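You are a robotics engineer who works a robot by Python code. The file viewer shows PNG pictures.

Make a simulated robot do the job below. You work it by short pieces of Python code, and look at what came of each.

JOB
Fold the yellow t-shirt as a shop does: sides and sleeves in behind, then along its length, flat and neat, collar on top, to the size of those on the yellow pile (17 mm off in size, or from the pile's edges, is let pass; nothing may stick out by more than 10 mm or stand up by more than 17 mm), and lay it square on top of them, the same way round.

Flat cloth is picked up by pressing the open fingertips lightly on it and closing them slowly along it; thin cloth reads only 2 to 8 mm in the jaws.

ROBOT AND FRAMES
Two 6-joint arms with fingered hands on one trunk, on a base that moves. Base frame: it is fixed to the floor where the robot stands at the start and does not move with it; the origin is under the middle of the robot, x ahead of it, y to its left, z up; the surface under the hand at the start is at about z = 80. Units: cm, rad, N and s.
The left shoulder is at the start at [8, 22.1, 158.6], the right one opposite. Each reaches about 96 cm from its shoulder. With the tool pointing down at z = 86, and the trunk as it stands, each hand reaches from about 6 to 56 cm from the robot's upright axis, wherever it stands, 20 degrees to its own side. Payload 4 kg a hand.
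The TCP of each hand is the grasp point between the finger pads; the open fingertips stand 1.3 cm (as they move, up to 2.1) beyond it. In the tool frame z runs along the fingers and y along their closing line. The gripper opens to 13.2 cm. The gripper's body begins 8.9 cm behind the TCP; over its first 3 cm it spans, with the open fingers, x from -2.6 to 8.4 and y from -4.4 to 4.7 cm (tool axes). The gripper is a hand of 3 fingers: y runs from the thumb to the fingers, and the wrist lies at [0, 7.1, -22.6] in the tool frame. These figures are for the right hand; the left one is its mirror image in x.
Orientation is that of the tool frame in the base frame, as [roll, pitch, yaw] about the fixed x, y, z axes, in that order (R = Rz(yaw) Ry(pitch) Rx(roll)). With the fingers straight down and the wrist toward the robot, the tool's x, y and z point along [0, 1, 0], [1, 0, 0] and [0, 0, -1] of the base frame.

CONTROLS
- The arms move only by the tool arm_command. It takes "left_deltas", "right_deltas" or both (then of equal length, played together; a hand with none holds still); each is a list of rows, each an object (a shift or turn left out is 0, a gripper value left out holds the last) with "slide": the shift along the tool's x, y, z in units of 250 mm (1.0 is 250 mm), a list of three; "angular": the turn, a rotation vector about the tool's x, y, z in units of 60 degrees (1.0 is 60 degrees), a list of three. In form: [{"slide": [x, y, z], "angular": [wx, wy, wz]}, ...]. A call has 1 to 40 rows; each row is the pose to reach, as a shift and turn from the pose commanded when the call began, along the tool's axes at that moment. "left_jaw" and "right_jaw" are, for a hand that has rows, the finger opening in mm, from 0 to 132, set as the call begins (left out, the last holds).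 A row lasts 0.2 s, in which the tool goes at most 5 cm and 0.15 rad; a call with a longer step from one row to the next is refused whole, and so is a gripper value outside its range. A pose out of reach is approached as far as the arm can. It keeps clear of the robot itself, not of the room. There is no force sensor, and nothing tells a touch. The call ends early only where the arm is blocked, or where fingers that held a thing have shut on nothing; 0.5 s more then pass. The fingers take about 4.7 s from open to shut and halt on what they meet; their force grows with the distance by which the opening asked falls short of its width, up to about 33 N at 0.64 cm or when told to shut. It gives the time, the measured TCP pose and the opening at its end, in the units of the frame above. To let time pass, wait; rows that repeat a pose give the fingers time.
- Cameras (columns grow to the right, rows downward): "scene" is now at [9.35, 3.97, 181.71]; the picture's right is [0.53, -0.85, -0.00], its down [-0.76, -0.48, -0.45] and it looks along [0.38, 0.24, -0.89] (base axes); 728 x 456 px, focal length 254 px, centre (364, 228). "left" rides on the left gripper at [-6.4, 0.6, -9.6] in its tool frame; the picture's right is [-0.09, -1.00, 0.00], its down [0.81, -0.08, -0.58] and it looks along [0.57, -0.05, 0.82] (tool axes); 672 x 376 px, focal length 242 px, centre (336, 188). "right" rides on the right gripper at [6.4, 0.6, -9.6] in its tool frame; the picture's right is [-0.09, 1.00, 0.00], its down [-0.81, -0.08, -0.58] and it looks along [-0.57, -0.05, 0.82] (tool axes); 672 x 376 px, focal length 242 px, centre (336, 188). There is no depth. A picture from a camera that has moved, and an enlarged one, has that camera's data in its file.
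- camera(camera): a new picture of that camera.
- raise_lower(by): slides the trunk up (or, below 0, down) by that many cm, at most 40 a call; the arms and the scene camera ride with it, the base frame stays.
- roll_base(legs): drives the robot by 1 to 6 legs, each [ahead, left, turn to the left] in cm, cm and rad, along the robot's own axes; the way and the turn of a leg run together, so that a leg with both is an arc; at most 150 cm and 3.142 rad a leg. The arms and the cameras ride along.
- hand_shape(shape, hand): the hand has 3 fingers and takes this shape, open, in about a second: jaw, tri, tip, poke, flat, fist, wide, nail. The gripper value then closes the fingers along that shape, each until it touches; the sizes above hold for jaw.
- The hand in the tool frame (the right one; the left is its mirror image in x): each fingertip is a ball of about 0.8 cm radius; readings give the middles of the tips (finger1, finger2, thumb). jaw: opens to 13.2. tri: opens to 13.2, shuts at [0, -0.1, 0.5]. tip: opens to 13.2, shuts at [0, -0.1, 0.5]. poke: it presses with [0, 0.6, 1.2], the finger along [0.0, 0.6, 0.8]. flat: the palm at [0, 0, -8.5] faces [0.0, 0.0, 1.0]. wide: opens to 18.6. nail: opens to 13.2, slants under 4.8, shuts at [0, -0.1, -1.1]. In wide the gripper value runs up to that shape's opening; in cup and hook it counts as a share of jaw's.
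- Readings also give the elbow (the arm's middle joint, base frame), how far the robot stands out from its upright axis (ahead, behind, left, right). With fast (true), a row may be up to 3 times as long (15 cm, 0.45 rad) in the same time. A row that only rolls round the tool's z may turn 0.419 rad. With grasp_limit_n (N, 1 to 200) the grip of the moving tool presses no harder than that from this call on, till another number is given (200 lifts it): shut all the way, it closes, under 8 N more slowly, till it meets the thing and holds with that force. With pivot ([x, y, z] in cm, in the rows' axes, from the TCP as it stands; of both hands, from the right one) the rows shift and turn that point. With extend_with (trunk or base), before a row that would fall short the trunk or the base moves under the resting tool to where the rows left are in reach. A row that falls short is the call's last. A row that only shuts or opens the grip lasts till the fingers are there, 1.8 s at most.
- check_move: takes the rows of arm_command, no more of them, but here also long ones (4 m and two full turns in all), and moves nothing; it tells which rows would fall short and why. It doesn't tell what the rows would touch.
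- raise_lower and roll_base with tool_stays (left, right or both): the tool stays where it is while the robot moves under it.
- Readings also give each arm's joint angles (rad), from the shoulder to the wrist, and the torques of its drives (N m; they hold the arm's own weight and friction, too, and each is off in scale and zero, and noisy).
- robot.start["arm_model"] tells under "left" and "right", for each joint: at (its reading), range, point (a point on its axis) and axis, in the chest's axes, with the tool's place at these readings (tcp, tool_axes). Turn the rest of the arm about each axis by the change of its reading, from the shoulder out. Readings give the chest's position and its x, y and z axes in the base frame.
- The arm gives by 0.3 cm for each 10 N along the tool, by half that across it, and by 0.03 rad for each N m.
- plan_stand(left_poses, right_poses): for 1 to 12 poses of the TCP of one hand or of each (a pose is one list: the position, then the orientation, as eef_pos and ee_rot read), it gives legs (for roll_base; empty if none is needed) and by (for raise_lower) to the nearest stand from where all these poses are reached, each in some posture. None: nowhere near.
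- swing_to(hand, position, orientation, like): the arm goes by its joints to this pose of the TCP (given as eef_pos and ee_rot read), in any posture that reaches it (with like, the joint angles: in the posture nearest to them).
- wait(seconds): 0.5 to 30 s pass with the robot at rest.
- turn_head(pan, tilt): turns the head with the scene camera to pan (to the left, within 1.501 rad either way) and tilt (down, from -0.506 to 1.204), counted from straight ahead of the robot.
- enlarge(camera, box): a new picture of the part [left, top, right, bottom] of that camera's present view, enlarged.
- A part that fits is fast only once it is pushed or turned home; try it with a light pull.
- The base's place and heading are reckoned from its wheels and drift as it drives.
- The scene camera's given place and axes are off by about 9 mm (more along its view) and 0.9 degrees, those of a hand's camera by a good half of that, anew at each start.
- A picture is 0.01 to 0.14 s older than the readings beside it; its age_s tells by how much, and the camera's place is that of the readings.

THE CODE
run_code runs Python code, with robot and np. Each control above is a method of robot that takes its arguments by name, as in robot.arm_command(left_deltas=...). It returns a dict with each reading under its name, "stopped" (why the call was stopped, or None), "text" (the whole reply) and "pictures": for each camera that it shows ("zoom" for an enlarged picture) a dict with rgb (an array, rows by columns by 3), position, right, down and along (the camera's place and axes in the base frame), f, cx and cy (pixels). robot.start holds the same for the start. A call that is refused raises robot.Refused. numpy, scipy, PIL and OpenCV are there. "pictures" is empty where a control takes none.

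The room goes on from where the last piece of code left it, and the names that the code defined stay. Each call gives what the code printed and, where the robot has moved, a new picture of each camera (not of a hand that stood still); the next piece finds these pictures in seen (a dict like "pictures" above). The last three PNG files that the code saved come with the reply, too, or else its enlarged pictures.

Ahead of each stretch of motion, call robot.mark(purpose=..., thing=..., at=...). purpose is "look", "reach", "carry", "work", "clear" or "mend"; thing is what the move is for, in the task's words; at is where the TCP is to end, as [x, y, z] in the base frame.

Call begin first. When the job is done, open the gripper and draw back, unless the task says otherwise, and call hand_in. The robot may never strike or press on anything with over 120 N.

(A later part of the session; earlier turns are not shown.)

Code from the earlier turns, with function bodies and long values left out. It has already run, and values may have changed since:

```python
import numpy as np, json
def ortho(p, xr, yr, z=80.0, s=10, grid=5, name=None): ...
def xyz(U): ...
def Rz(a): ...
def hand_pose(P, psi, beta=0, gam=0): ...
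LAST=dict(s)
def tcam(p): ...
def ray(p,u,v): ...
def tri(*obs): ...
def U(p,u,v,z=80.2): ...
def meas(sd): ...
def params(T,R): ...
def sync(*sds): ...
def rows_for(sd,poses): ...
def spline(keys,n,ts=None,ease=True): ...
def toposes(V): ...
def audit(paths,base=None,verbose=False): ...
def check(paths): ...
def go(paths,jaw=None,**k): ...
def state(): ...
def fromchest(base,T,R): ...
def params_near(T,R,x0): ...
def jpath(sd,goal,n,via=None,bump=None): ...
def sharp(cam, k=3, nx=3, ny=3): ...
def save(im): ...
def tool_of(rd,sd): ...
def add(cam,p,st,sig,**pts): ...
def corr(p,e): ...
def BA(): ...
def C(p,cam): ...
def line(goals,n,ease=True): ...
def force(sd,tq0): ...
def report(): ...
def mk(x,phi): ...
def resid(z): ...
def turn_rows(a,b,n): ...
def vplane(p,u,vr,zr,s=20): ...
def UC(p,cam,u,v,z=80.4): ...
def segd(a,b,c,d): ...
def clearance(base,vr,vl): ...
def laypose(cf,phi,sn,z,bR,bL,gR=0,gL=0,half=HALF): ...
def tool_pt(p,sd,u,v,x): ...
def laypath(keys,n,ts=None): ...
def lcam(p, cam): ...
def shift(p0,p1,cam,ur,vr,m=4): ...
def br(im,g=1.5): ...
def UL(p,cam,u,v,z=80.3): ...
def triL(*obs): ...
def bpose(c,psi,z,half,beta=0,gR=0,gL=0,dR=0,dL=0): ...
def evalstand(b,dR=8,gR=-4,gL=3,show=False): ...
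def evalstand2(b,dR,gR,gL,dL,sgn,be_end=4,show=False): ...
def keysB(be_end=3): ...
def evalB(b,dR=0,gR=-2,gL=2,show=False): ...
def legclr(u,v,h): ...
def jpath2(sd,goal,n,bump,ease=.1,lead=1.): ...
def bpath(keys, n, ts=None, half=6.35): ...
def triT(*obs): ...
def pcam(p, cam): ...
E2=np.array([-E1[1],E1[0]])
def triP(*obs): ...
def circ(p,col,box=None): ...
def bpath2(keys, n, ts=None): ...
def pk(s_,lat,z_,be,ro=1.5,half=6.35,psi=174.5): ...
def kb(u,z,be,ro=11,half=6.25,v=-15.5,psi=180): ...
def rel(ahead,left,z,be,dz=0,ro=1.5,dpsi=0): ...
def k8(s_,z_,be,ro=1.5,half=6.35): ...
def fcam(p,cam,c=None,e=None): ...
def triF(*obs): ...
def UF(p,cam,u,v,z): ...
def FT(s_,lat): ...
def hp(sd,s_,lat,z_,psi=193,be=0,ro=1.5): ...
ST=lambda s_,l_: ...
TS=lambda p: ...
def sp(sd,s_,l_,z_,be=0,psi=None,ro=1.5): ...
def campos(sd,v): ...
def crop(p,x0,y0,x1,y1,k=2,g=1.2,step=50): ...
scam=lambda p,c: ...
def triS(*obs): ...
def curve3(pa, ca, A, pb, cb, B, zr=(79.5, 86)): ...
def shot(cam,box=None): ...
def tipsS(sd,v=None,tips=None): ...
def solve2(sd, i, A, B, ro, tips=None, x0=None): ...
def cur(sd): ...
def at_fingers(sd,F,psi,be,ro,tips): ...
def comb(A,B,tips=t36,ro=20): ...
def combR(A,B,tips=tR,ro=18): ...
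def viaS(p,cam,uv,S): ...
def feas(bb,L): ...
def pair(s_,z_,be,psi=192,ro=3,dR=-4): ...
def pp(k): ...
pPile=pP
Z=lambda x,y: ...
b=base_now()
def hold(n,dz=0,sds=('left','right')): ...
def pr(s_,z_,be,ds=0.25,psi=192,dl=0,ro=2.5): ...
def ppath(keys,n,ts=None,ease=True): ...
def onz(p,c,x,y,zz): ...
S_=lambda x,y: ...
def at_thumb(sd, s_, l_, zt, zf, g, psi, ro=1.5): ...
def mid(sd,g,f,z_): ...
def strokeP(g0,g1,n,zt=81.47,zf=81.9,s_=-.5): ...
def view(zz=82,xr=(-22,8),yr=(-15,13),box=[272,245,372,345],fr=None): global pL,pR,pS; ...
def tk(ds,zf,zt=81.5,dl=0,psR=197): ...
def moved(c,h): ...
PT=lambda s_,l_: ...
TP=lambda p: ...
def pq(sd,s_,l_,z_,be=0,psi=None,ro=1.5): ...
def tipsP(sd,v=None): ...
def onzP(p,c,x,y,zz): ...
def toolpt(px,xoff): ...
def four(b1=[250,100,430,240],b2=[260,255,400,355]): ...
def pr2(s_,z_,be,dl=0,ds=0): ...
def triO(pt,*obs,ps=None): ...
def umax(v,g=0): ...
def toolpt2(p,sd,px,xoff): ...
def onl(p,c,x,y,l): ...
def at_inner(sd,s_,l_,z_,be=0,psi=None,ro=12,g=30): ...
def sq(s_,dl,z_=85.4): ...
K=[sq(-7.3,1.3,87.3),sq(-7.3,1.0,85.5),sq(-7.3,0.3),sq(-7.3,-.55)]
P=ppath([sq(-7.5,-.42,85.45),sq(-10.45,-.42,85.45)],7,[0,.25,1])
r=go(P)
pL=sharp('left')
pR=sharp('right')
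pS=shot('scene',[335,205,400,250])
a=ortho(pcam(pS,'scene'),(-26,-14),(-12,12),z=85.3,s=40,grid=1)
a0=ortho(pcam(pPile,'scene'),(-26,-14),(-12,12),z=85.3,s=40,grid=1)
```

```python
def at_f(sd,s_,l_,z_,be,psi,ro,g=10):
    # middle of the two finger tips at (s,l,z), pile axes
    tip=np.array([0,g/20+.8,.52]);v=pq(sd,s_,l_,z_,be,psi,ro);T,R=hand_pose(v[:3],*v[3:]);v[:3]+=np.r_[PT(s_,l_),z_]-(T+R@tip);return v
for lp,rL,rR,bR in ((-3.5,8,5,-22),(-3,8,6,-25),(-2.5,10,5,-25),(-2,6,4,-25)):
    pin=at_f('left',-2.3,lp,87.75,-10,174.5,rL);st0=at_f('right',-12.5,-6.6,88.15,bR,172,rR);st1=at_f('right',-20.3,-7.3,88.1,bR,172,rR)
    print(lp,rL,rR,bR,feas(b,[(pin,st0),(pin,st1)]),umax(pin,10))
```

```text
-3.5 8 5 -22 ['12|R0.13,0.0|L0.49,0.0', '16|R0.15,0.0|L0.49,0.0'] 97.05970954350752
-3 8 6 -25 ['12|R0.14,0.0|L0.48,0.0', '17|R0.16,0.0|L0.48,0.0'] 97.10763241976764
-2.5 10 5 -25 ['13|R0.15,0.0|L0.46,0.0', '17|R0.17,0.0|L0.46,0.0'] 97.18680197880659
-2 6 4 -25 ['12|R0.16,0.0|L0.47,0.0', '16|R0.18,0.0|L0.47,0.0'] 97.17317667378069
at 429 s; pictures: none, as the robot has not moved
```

```python
pinL=lambda z_: at_f('left',-2.6,-3.2,z_,-3,174.5,4)
stR=lambda s_,l_,z_,be=-25: at_f('right',s_,l_,z_,be,172,7)
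print(feas(b,[(pinL(87.75),stR(-12.8,-6.6,88.15)),(pinL(90),stR(-12.8,-6.6,90))]),umax(pinL(88),10))
o1=sq(-10.45,1.3,85.6);o2=sq(-10.2,1.7,90.3)
gL=pinL(90.3);gR=stR(-12.8,-6.6,90.3)
mL=(o2[0]+gL)/2;mL[2]=92.3;mR=(o2[1]+gR)/2;mR[2]=92
P1=ppath([o1,o2],6,[0,.4,1]);audit(P1);r=check(P1);assert 'every row' in r['text']
Pall=ppath([o1,o2,(mL,mR),(gL,gR)],17,[0,.17,.4,.7,1])
audit(Pall);print(max(umax(v,30) for sd in Pall for v in Pall[sd][:11]),max(umax(v,10) for sd in Pall for v in Pall[sd]),feas(b,list(zip(Pall['left'],Pall['right']))[::2]));r=check(Pall)
```

```text
['14|R0.12,0.0|L0.47,0.0', '14|R0.11,0.0|L0.45,0.0'] 97.50694933950336
left n 6 step 1.77 cm 0.000 rad min marg 0.19 at 5 over 0.0 dq 0.05 end [-0.19  0.47  1.49 -0.   -1.24 -2.81]
right n 6 step 1.78 cm 0.000 rad min marg 0.06 at 3 over 0.0 dq 0.04 end [-0.    0.45  1.54  0.08 -1.27 -2.93]
every row is in reach
left fingertips at the last pose, as now bent (base frame): [[83.9, 16.6, 89.6], [84.4, 14.3, 90.1], [88.8, 16.4, 89.9]]
right fingertips at the last pose, as now bent (base frame): [[87.8, -10.5, 89.6], [87.7, -8.2, 90.2], [92.5, -9.3, 90.0]]
left n 17 step 3.55 cm 0.031 rad min marg 0.19 at 6 over 0.0 dq 0.09 end [-0.46  0.86  0.82 -0.32 -0.99 -2.56]
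right n 17 step 2.21 cm 0.090 rad min marg 0.07 at 4 over 0.0 dq 0.09 end [-0.19  0.12  1.88 -0.13 -0.87 -2.89]
95.98394599598672 97.50694933950338 ['27|R0.09,0.0|L0.22,0.0', '28|R0.08,0.0|L0.21,0.0', '30|R0.07,0.0|L0.19,0.0', '30|R0.07,0.0|L0.19,0.0', '26|R0.07,0.0|L0.22,0.0', '18|R0.07,0.0|L0.30,0.0', '15|R0.08,0.0|L0.36,0.0', '14|R0.10,0.0|L0.40,0.0', '14|R0.11,0.0|L0.44,0.0']
every row is in reach
left fingertips at the last pose, as now bent (base frame): [[93.0, 1.7, 89.9], [93.3, -0.7, 90.0], [97.8, 1.2, 90.3]]
right fingertips at the last pose, as now bent (base frame): [[83.9, -5.4, 89.5], [83.4, -3.1, 89.9], [87.8, -3.9, 91.8]]
at 429 s; pictures: scene
```

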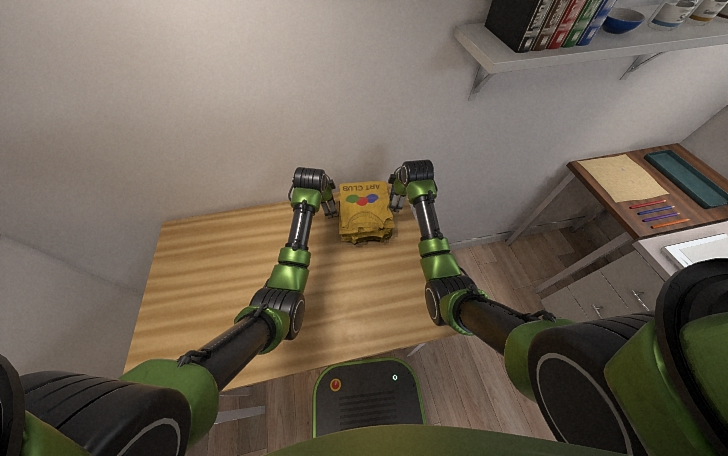

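```python
robot.mark(purpose='clear',thing='yellow pile',at=[float(x) for x in xyz([*PT(-8,0.4),90.3])])
r=go(P1);print(r['stopped'])
robot.mark(purpose='reach',thing='yellow t-shirt',at=[float(x) for x in xyz([*PT(-12,-6.6),88.2])])
P=ppath([(mL,mR),(gL,gR)],10,[0,.5,1]);audit(P);r=check(P);assert 'every row' in r['text']
r=go(P,jaw=12);print(r['stopped']);print(tipsP('left'),tipsP('right'))
TQ0={sd:np.array(LAST[sd+'_joint torques']) for sd in ('left','right')}
view(zz=87.8,xr=(-28,6),yr=(-14,14),box=[325,165,415,255],fr=pcam)
zR=shot('right',[220,60,560,290]);save(crop(zR,0,0,672,376,k=2,g=1.3))
```

```text
None
left n 10 step 2.76 cm 0.024 rad min marg 0.20 at 0 over 0.0 dq 0.11 end [-0.46  0.86  0.82 -0.32 -0.99 -2.56]
right n 10 step 1.12 cm 0.071 rad min marg 0.07 at 3 over 0.0 dq 0.07 end [-0.19  0.12  1.88 -0.13 -0.87 -2.89]
every row is in reach
left fingertips at the last pose, as now bent (base frame): [[93.0, 1.7, 89.9], [93.3, -0.7, 90.0], [97.8, 1.2, 90.3]]
right fingertips at the last pose, as now bent (base frame): [[83.9, -5.4, 89.5], [83.4, -3.1, 89.9], [87.8, -3.9, 91.8]]
None
[[-2.69 -2.12 90.04]
 [-2.6  -4.46 90.07]
 [ 0.25 -3.27 90.23]] [[-12.85  -7.81  89.9 ]
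 [-12.86  -5.45  90.28]
 [-10.25  -6.78  91.46]]
at 433 s; pictures: scene, right, left, v209.png, v210.png
```

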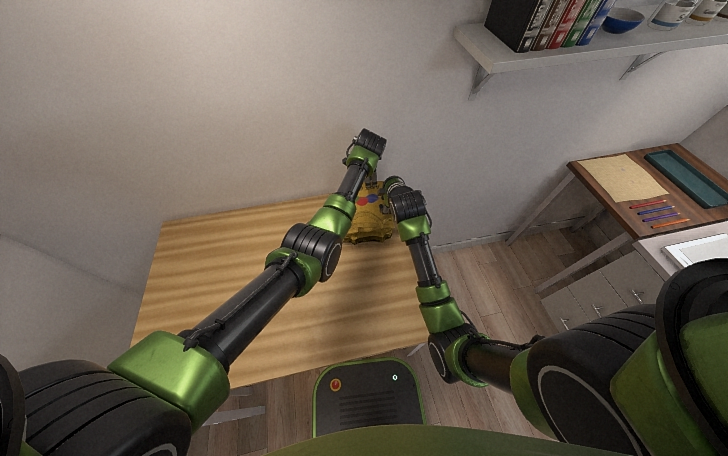

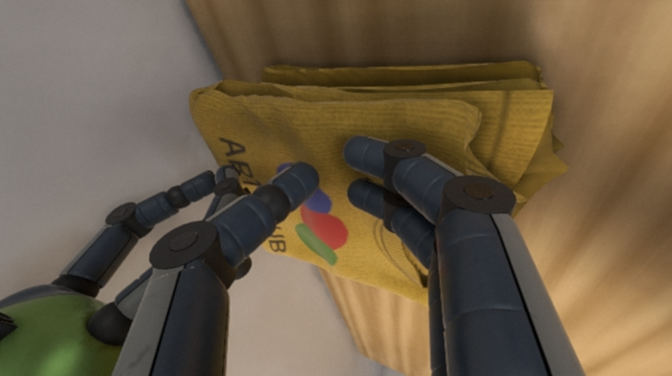

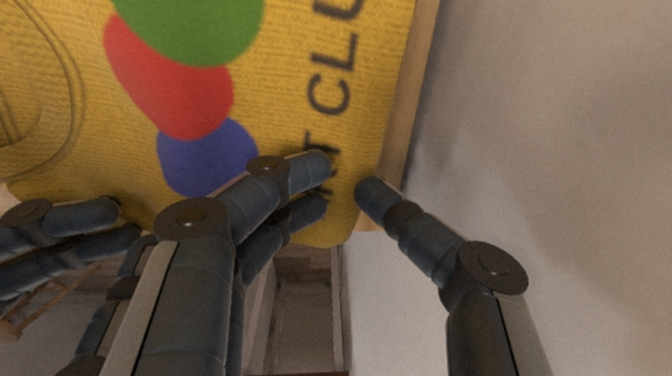

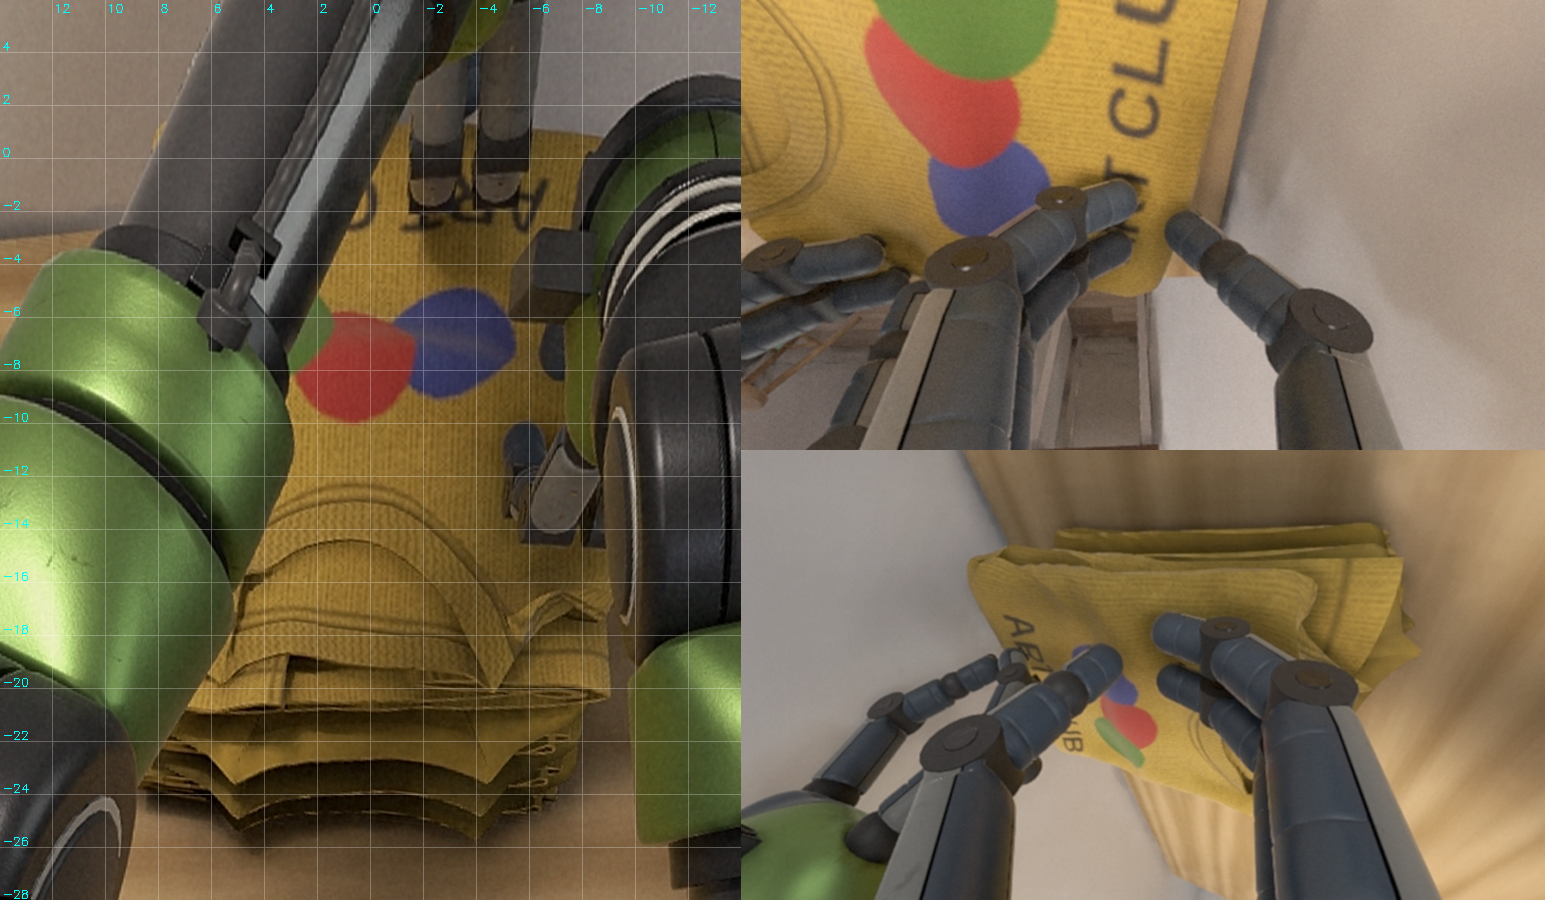

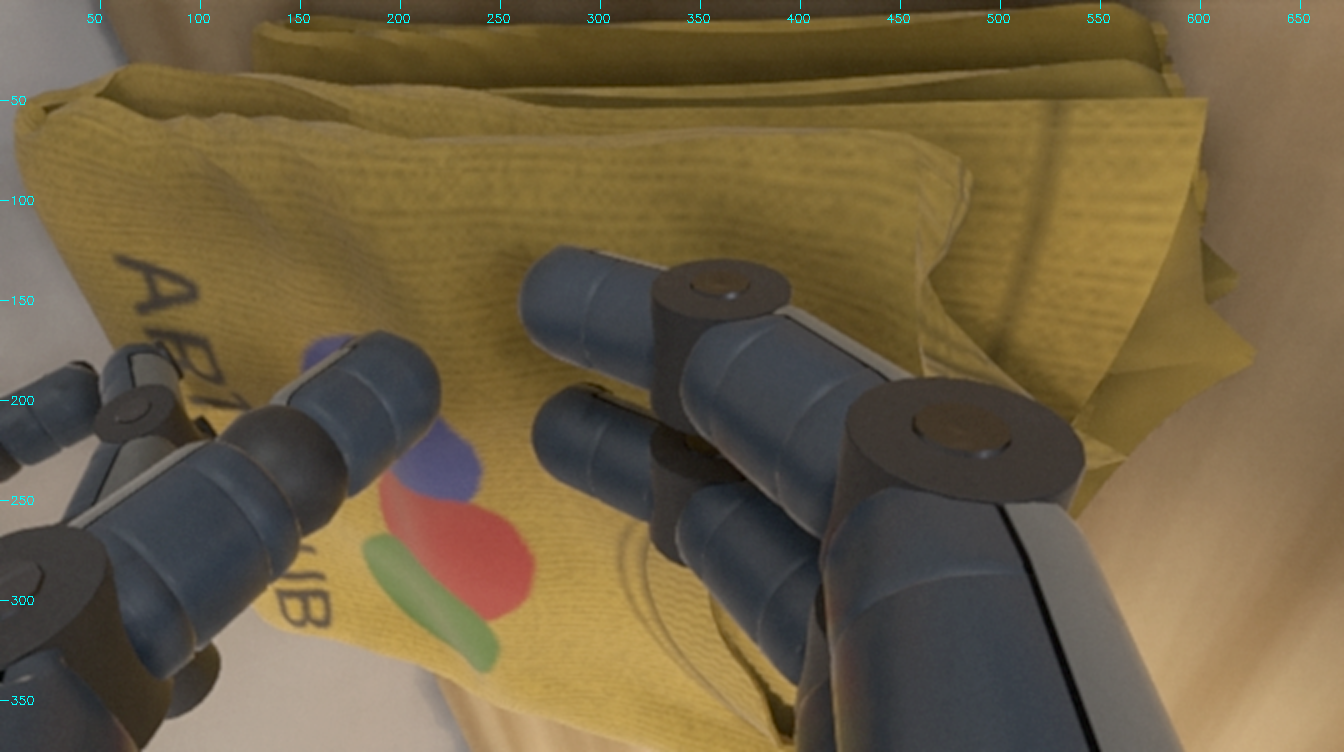

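```python
robot.mark(purpose='work',thing='yellow t-shirt',at=[float(x) for x in xyz([*PT(-19,-7),88.2])])
P=ppath([(pinL(87.85),stR(-13.0,-6.7,88.35))],4);r=go(P);report();print(tipsP('left'),tipsP('right'))
```

```text
right cmd z 88.89 z 88.77 F 1.2 gap 1.07 [[1.17, 1.42, 0.43], [-1.21, 1.36, 0.48], [0.0, -1.56, 0.39]] [0.07, 14.53, -0.23, 4.59, -0.02, 0.5, 0.08]
left cmd z 87.89 z 87.81 F 3.0 gap 1.14 [[-1.17, 1.42, 0.44], [1.21, 1.3, 0.5], [-0.02, -1.52, 0.46]] [0.77, 20.6, -0.21, 5.71, -0.1, 0.91, 0.43]
[[-2.64 -2.1  87.77]
 [-2.52 -4.48 87.87]
 [ 0.29 -3.24 87.98]] [[-13.15  -7.89  88.12]
 [-13.09  -5.52  88.37]
 [-10.48  -6.86  89.55]]
at 435 s; pictures: scene, right, left
```

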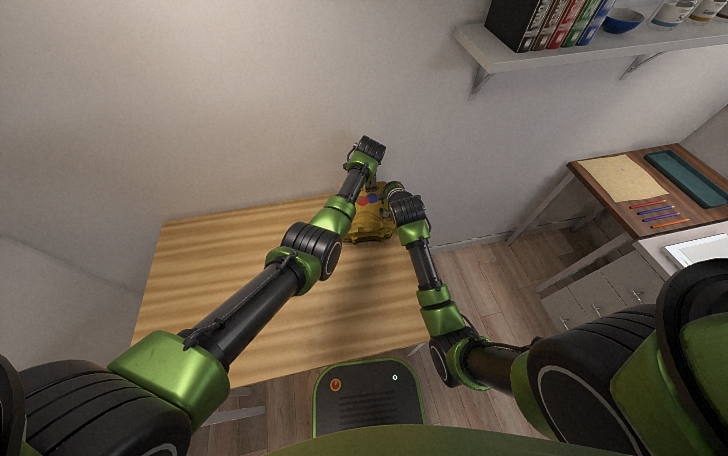

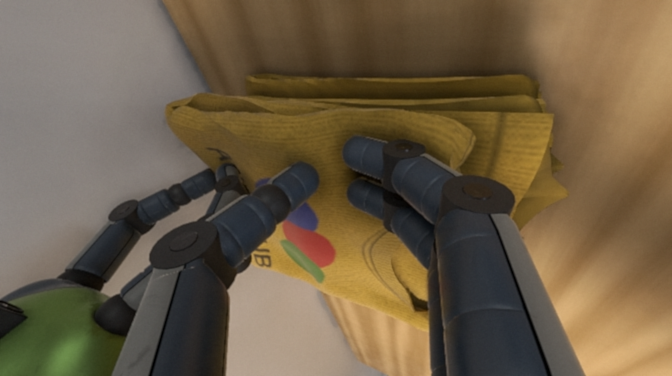

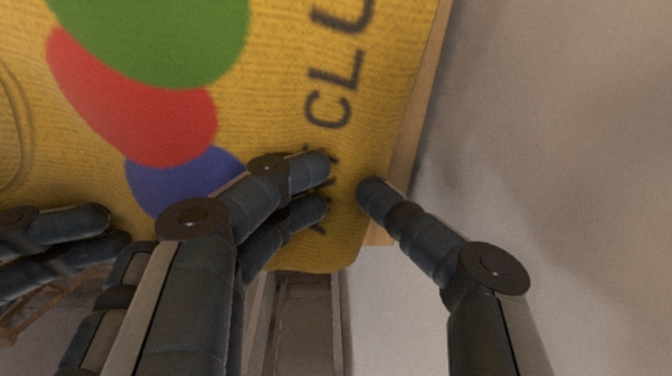

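```python
r=go({'left':spline([cur('left'),pinL(87.58)],1)});report()
fl=force('left',TQ0['left'])
if params(*meas('left'))[2]-cur('left')[2]<.06:
    r=go({'left':spline([cur('left'),pinL(87.38)],1)});report()
P={'right':spline([cur('right'),stR(-13.8,-6.7,88.2),stR(-17.2,-6.9,88.15)],6,[0,.25,1])}
audit(P);r=go(P);print(r['stopped']);report();print(tipsP('left'),tipsP('right'))
view(zz=87.8,xr=(-28,6),yr=(-14,14),box=[325,165,415,255],fr=pcam)
```

```text
right cmd z 88.89 z 88.78 F 0.8 gap 1.12 [[1.17, 1.42, 0.43], [-1.21, 1.36, 0.48], [0.0, -1.56, 0.39]] [-0.21, 15.13, -0.11, 4.76, 0.01, 0.52, 0.06]
left cmd z 87.62 z 87.74 F 6.3 gap 1.17 [[-1.17, 1.42, 0.44], [1.21, 1.37, 0.57], [-0.02, -1.52, 0.46]] [1.21, 18.23, -0.22, 4.27, -0.15, 0.61, 0.4]
right n 6 step 1.13 cm 0.000 rad min marg 0.12 at 0 over 0.0 dq 0.03 end [-0.2  -0.01  1.97 -0.15 -0.83 -2.87]
None
right cmd z 88.69 z 88.55 F 2.3 gap 1.09 [[1.17, 1.42, 0.43], [-1.21, 1.36, 0.48], [0.0, -1.56, 0.39]] [-0.2, 11.81, -0.45, 4.69, 0.07, 0.28, 0.04]
left cmd z 87.62 z 87.62 F 3.7 gap 1.33 [[-1.24, 0.98, 0.48], [1.27, 1.02, 0.41], [0.03, -1.22, 0.2]] [0.91, 19.42, -0.05, 5.28, -0.57, 0.89, 0.48]
[[-2.21 -2.02 87.56]
 [-2.26 -4.52 87.79]
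 [-0.03 -3.27 88.03]] [[-17.34  -8.09  87.9 ]
 [-17.29  -5.73  88.15]
 [-14.68  -7.06  89.33]]
at 439 s; pictures: scene, right, v211.png
```

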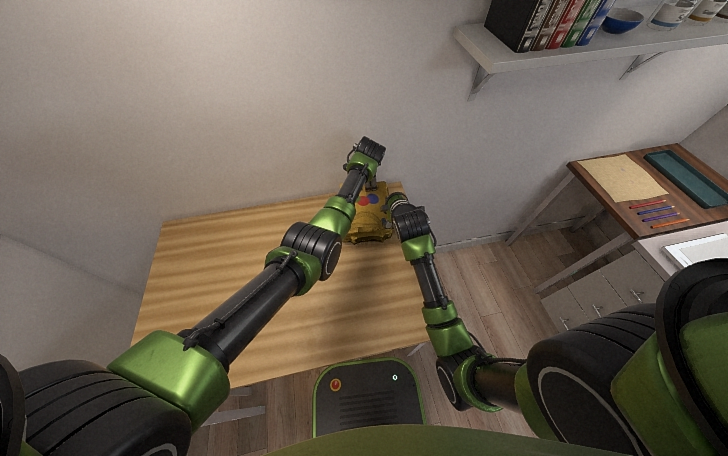

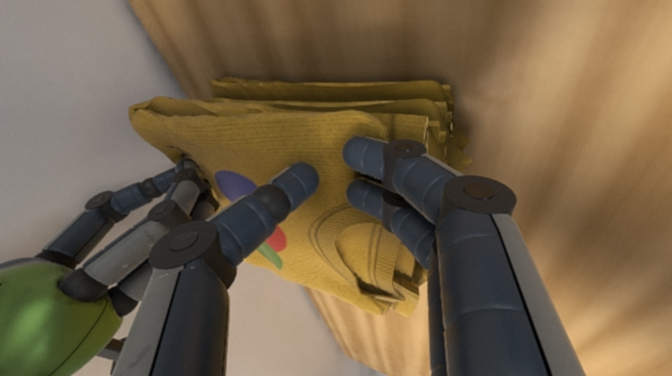

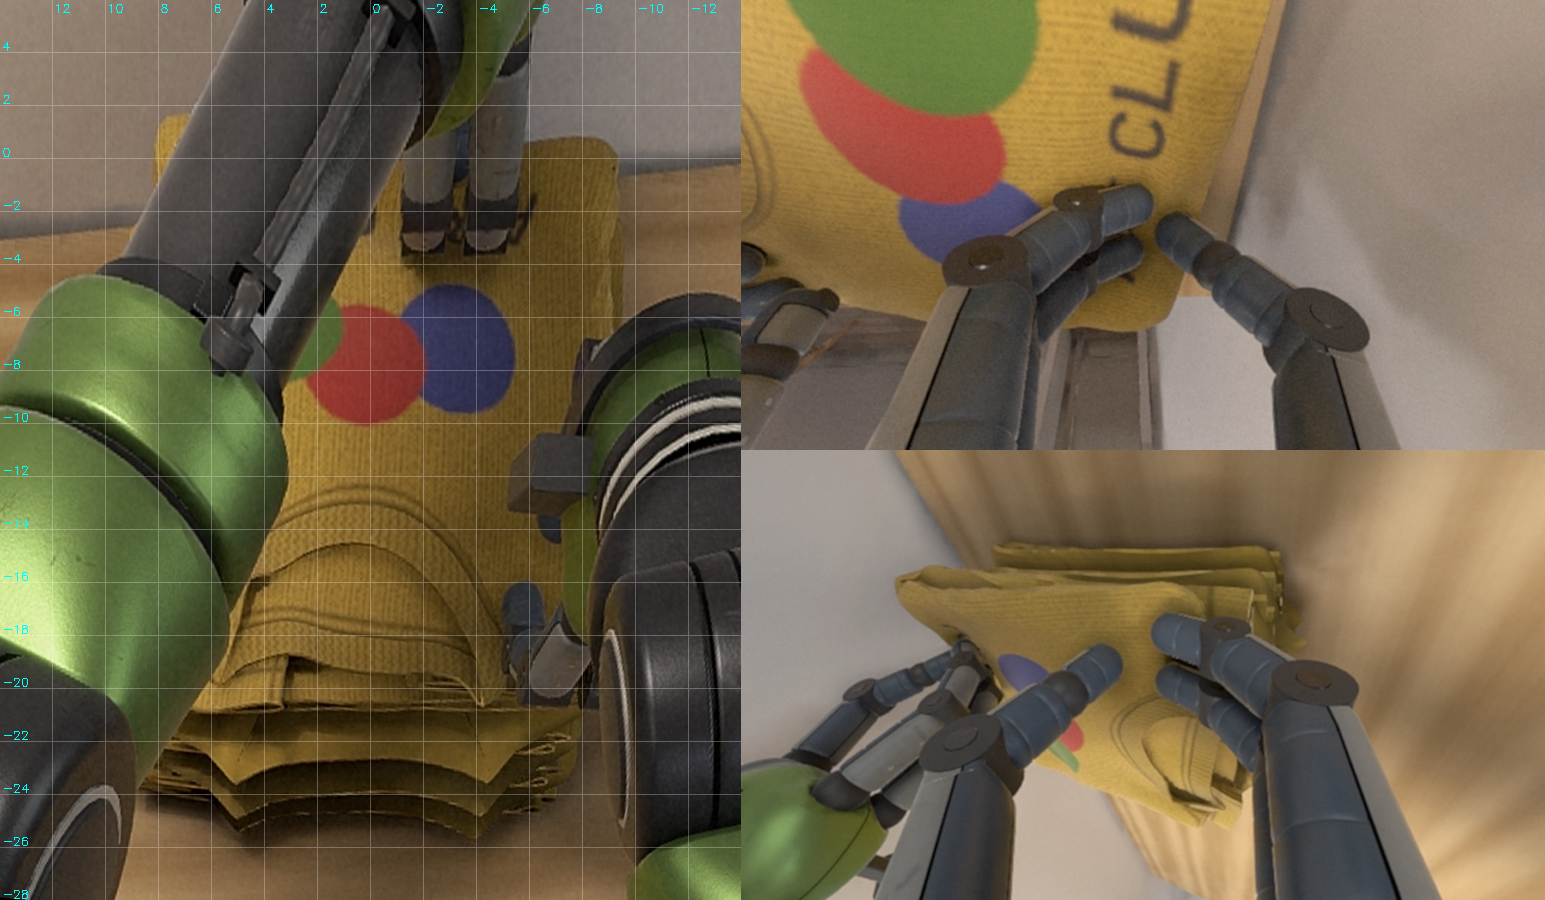

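```python
P={'right':spline([cur('right'),stR(-19.2,-7.0,88.12),stR(-19.9,-7.1,88.6),stR(-19.3,-7.1,91.2,-20)],7,[0,.4,.58,1],ease=False)}
audit(P);r=go(P);print(r['stopped']);report();print(tipsP('right'))
view(zz=87.8,xr=(-28,6),yr=(-14,14),box=[325,165,415,255],fr=pcam)
zR=shot('right',[130,50,470,280]);save(crop(zR,0,0,672,376,k=2,g=1.3))
```

```text
right n 7 step 1.18 cm 0.045 rad min marg 0.11 at 6 over 0.0 dq 0.09 end [-0.19  0.02  2.07 -0.12 -1.04 -2.9 ]
None
right cmd z 91.63 z 91.46 F 1.7 gap 1.09 [[1.17, 1.42, 0.43], [-1.21, 1.36, 0.48], [0.0, -1.56, 0.39]] [0.13, 12.57, -0.17, 4.64, 0.09, 0.55, 0.03]
left cmd z 87.62 z 87.61 F 5.1 gap 0.73 [[-1.15, 0.84, 0.49], [1.27, 0.9, 0.38], [0.03, -1.41, 0.39]] [0.33, 18.4, -0.25, 5.37, -0.15, 0.51, 0.43]
[[-19.51  -8.27  90.94]
 [-19.42  -5.91  91.19]
 [-16.72  -7.25  92.13]]
at 441 s; pictures: scene, right, v212.png, v213.png
```

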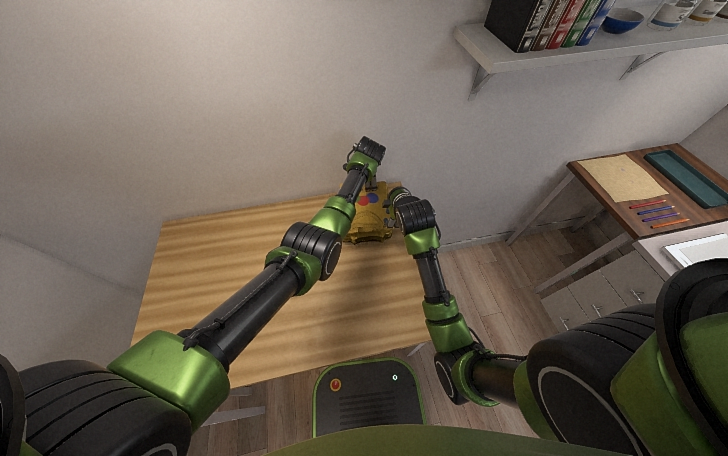

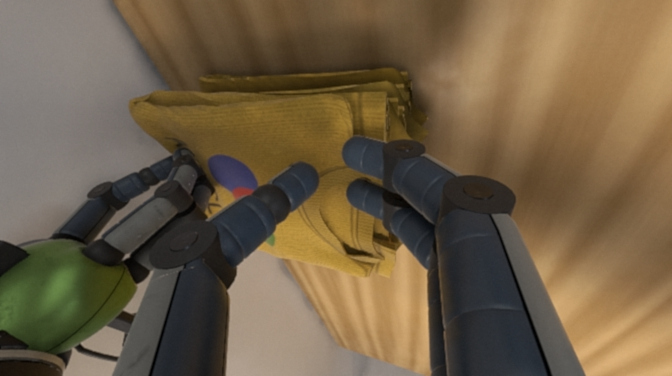

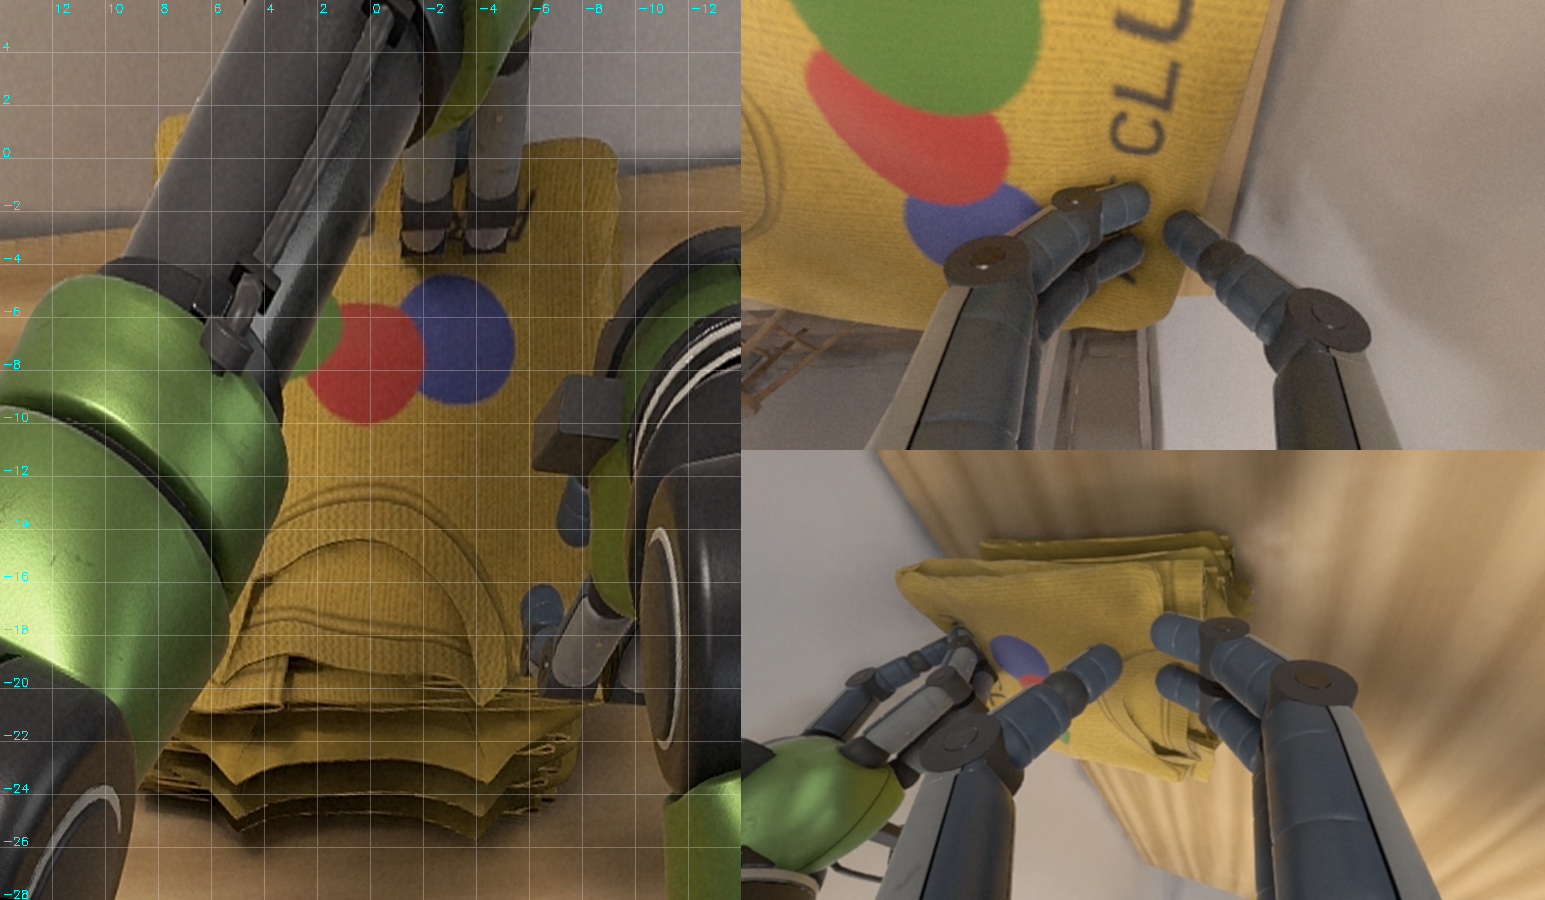

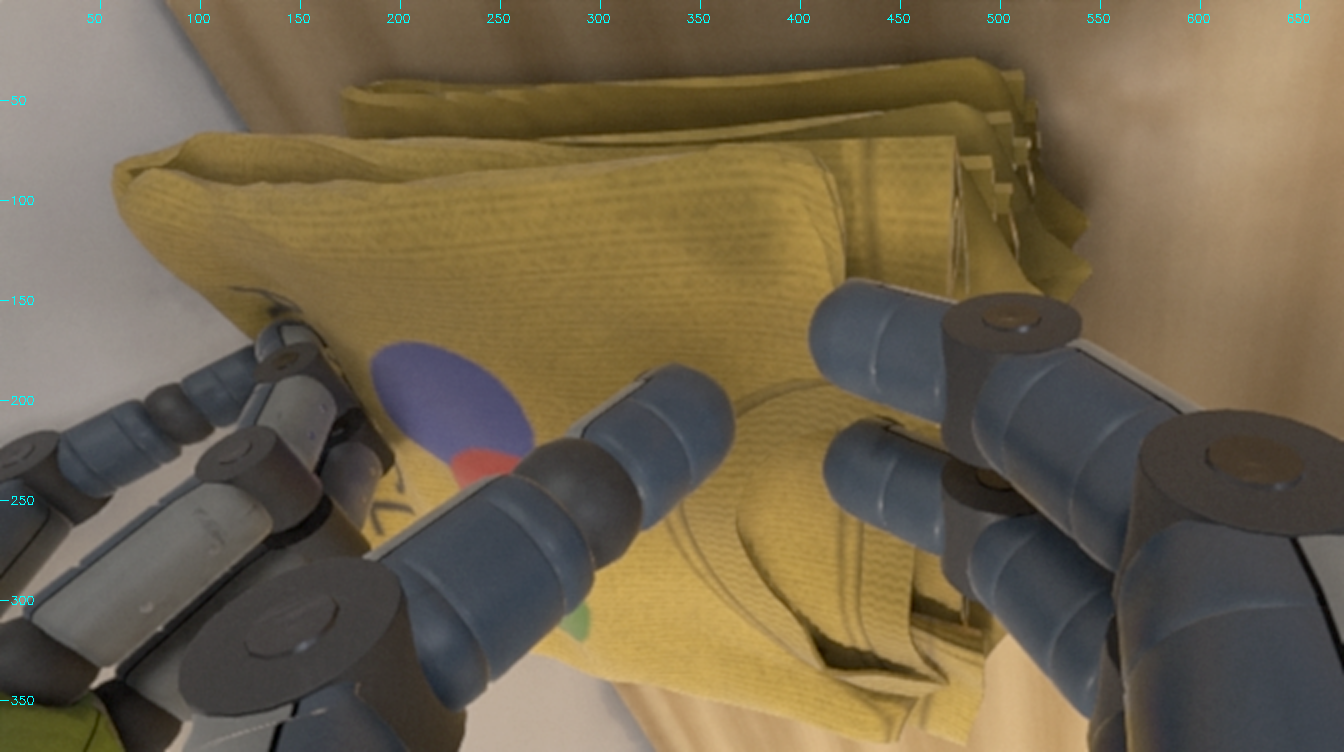

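```python
robot.mark(purpose='mend',thing='yellow t-shirt',at=[float(x) for x in xyz([*PT(-17.5,0.2),88.0])])
gL=pq('left',-17.5,7.2,91.3,6,174.5,2);gR=pq('right',-17.0,-7.0,91.3,6,169,2)
c=cur('left');k1=c.copy();k1[2]=90.3;k2=c+.45*(gL-c);k2[2]=92.6;k2[:2]+=1.5*E2
P={'left':spline([c,k1,k2,gL],13,[0,.27,.62,1]),'right':spline([cur('right'),gR],13)}
audit(P);print(max(umax(v,26) for v in P['left']),feas(b,list(zip(P['left'],P['right']))[::2]));r=check(P);assert 'every row' in r['text']
r=go(P,jaw=25);print(r['stopped']);print(tipsP('left'),tipsP('right'))
TQ0={sd:np.array(LAST[sd+'_joint torques']) for sd in ('left','right')}
view(zz=87.8,xr=(-28,6),yr=(-14,14),box=[325,165,415,255],fr=pcam)
zL=shot('left',[220,70,470,240]);zR=shot('right',[200,60,450,230]);save(np.hstack([crop(q,0,0,672,376,k=1.4,g=1.3) for q in (zL,zR)]))
```

```text
left n 13 step 4.41 cm 0.033 rad min marg 0.25 at 12 over 0.0 dq 0.22 end [-0.41  0.4   1.68 -0.2  -1.52 -2.75]
right n 13 step 0.16 cm 0.057 rad min marg 0.11 at 0 over 0.0 dq 0.06 end [-0.19  0.34  1.78 -0.13 -1.54 -2.89]
98.0370996637993 ['15|R0.11,0.0|L0.47,0.0', '15|R0.11,0.0|L0.46,0.0', '14|R0.11,0.0|L0.43,0.0', '15|R0.11,0.0|L0.31,0.0', '14|R0.11,0.0|L0.27,0.0', '15|R0.11,0.0|L0.25,0.0', '15|R0.11,0.0|L0.25,0.0']
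every row is in reach
left fingertips at the last pose, as now bent (base frame): [[76.7, 9.7, 91.2], [77.1, 7.4, 91.4], [79.2, 8.9, 91.1]]
right fingertips at the last pose, as now bent (base frame): [[79.1, -6.5, 91.3], [78.9, -4.1, 91.4], [81.9, -5.1, 91.2]]
None
[[-19.51   8.23  91.38]
 [-19.49   5.87  91.49]
 [-15.36   7.14  90.99]] [[-19.28  -8.02  91.34]
 [-19.    -5.67  91.41]
 [-14.89  -7.35  90.99]]
at 444 s; pictures: scene, right, left, v214.png, v215.png
```

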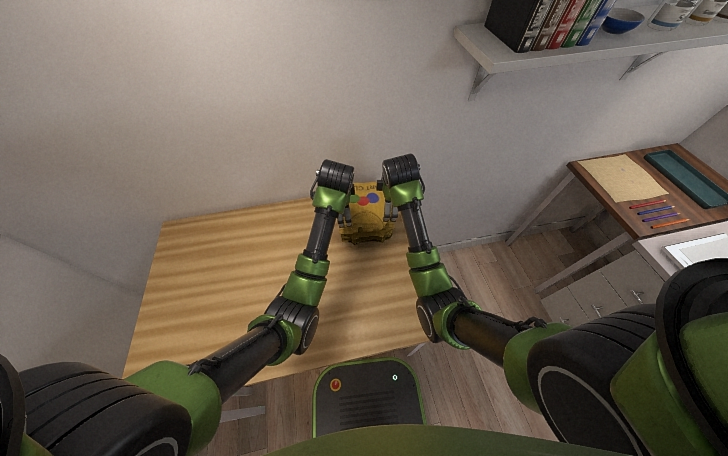

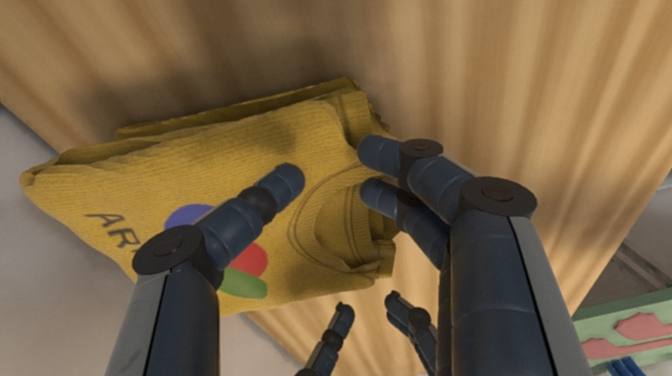

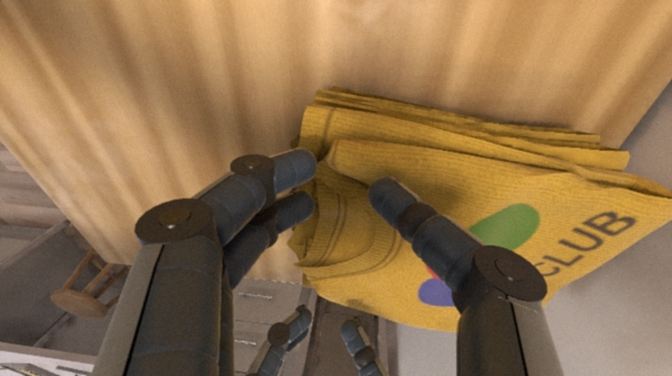

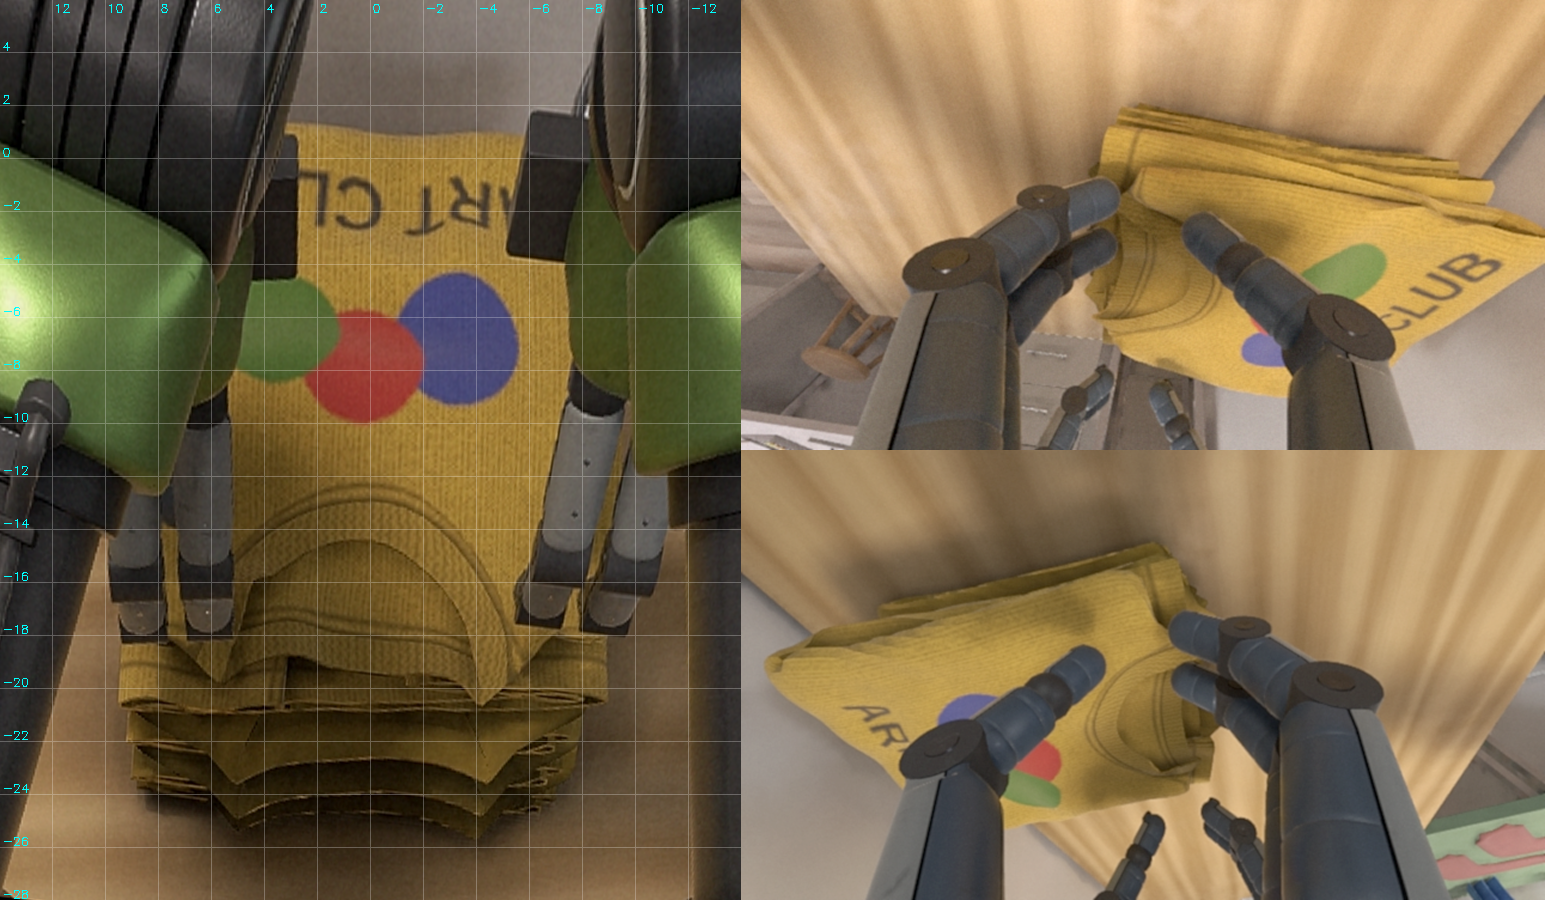

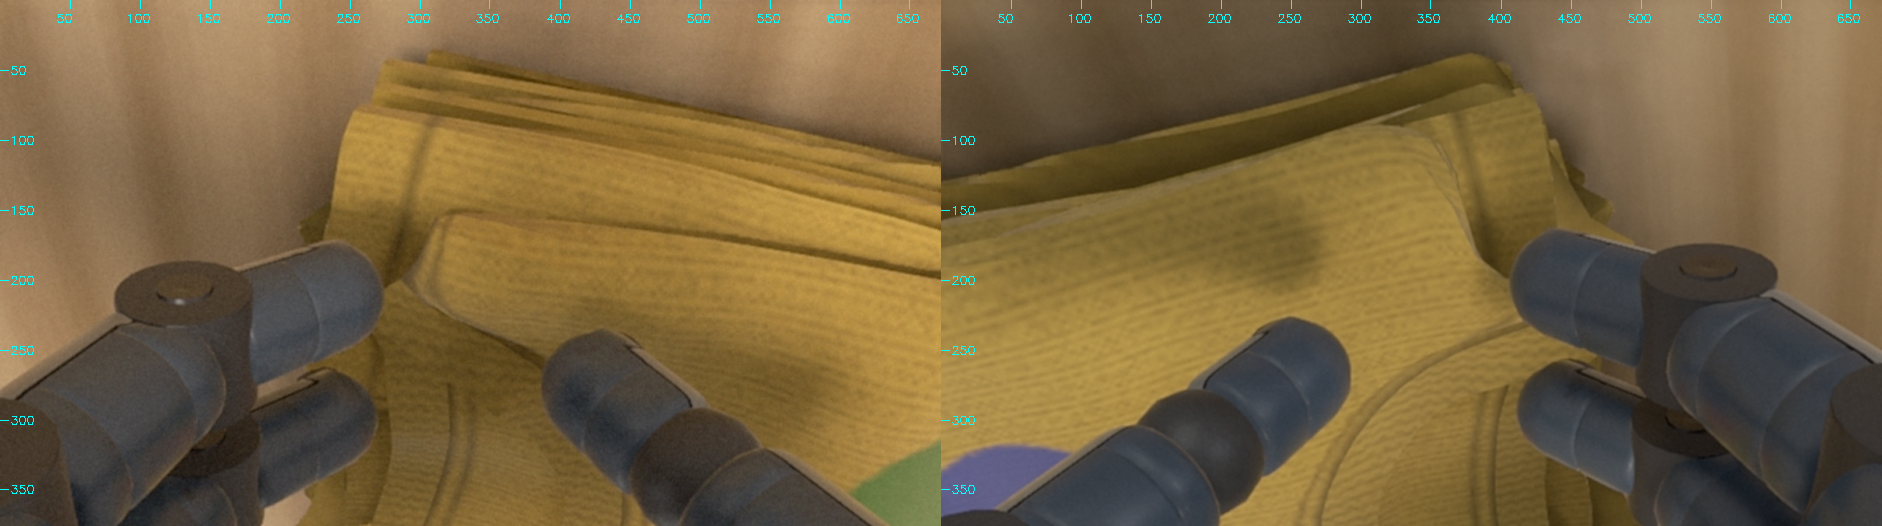

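```python
pL=shot('left');pR=shot('right')
print('L corner',triO((-18.05,8.25,87.8),(zL,'left',316,155)),triP((zL,'left',316,155),(pR,'right',374,282)))
print('L rib/shoulder',triO((-18.7,6.6,87.8),(zL,'left',292,197)))
print('R corner',triO((-18.1,-8.3,87.8),(zR,'right',352,98)),'R rib',triO((-19.2,-5.7,87.8),(zR,'right',395,195)))
print('hemL',triO((-20.6,9.5,87.8),(zL,'left',255,76)),'hemR',triO((-20.3,-8.95,87.8),(zR,'right',425,68)))
print('R tip',triO((-20.7,-4.25,87.8),(pL,'left',297,265)),'L tip',triO((-19.8,5.7,87.8),(pR,'right',378,276)))
print('fold L',onzP(pL,'left',671,196,88.2),'fold R',onzP(pR,'right',20,178,88.2))
```

```text
L corner (array([-18.14,   8.28,  87.89]), 0.04) (array([-18.31,   8.34,  87.97]), 0.15)
L rib/shoulder (array([-18.65,   6.68,  87.59]), 0.11)
R corner (array([-17.73,  -8.77,  86.82]), 0.37) R rib (array([-18.59,  -5.9 ,  86.78]), 0.06)
hemL (array([-20.02,   9.64,  86.78]), 0.11) hemR (array([-19.85,  -9.28,  86.91]), 0.18)
R tip (array([-20.43,  -4.35,  87.59]), 0.13) L tip (array([-19.41,   5.95,  88.4 ]), 0.7)
fold L [ 0.49  8.13 88.2 ] fold R [-0.18 -9.46 88.2 ]
at 444 s; pictures: none, as the robot has not moved
```

```python
def at_thumbP(sd,s_,l_,zt,zf,g,psi,ro=1.5):
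    q=TS(PT(s_,l_));return at_thumb(sd,q[0],q[1],zt,zf,g,psi,ro)
def yk(zt,zf,ds=0,g=36): return (at_thumbP('left',-15.5+ds,7.0,zt,zf,g,174.5,1.5),at_thumbP('right',-15.3+ds,-7.1,zt,zf,g,171,1.5))
P=ppath([yk(89.3,89.7),yk(87.62,88.1)],6,[0,.5,1]);audit(P);r=check(P);assert 'every row' in r['text']
r=go(P,jaw=36,grasp_limit_n=7);print(r['stopped']);report();print(tipsP('left'),tipsP('right'))
four([250,100,430,240],[260,255,400,355])
```

```text
left n 6 step 0.93 cm 0.007 rad min marg 0.25 at 0 over 0.0 dq 0.02 end [-0.42  0.36  1.63 -0.21 -1.45 -2.73]
right n 6 step 0.95 cm 0.017 rad min marg 0.09 at 2 over 0.0 dq 0.02 end [-0.2   0.29  1.74 -0.12 -1.46 -2.91]
every row is in reach
left fingertips at the last pose, as now bent (base frame): [[75.1, 9.3, 87.8], [75.5, 6.9, 87.9], [79.4, 8.8, 87.5]]
right fingertips at the last pose, as now bent (base frame): [[77.5, -6.7, 87.9], [77.4, -4.3, 87.9], [81.7, -5.1, 87.5]]
None
right cmd z 87.78 z 88.00 F 10.1 gap 3.56 [[1.22, 2.62, 0.47], [-1.2, 2.61, 0.52], [-0.04, -2.61, 0.41]] [-0.68, 12.49, -0.14, 1.89, 0.1, -0.23, 0.11]
left cmd z 87.78 z 87.98 F 8.5 gap 3.56 [[-1.2, 2.64, 0.57], [1.16, 2.62, 0.53], [-0.02, -2.6, 0.52]] [-0.44, 10.68, -0.22, 3.61, 0.3, -0.09, 0.57]
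[[-20.68   8.12  88.21]
 [-20.63   5.76  88.3 ]
 [-15.45   6.97  87.75]] [[-20.51  -7.97  88.3 ]
 [-20.35  -5.56  88.33]
 [-15.23  -7.05  87.89]]
at 445 s; pictures: scene, right, left, v216.png
```

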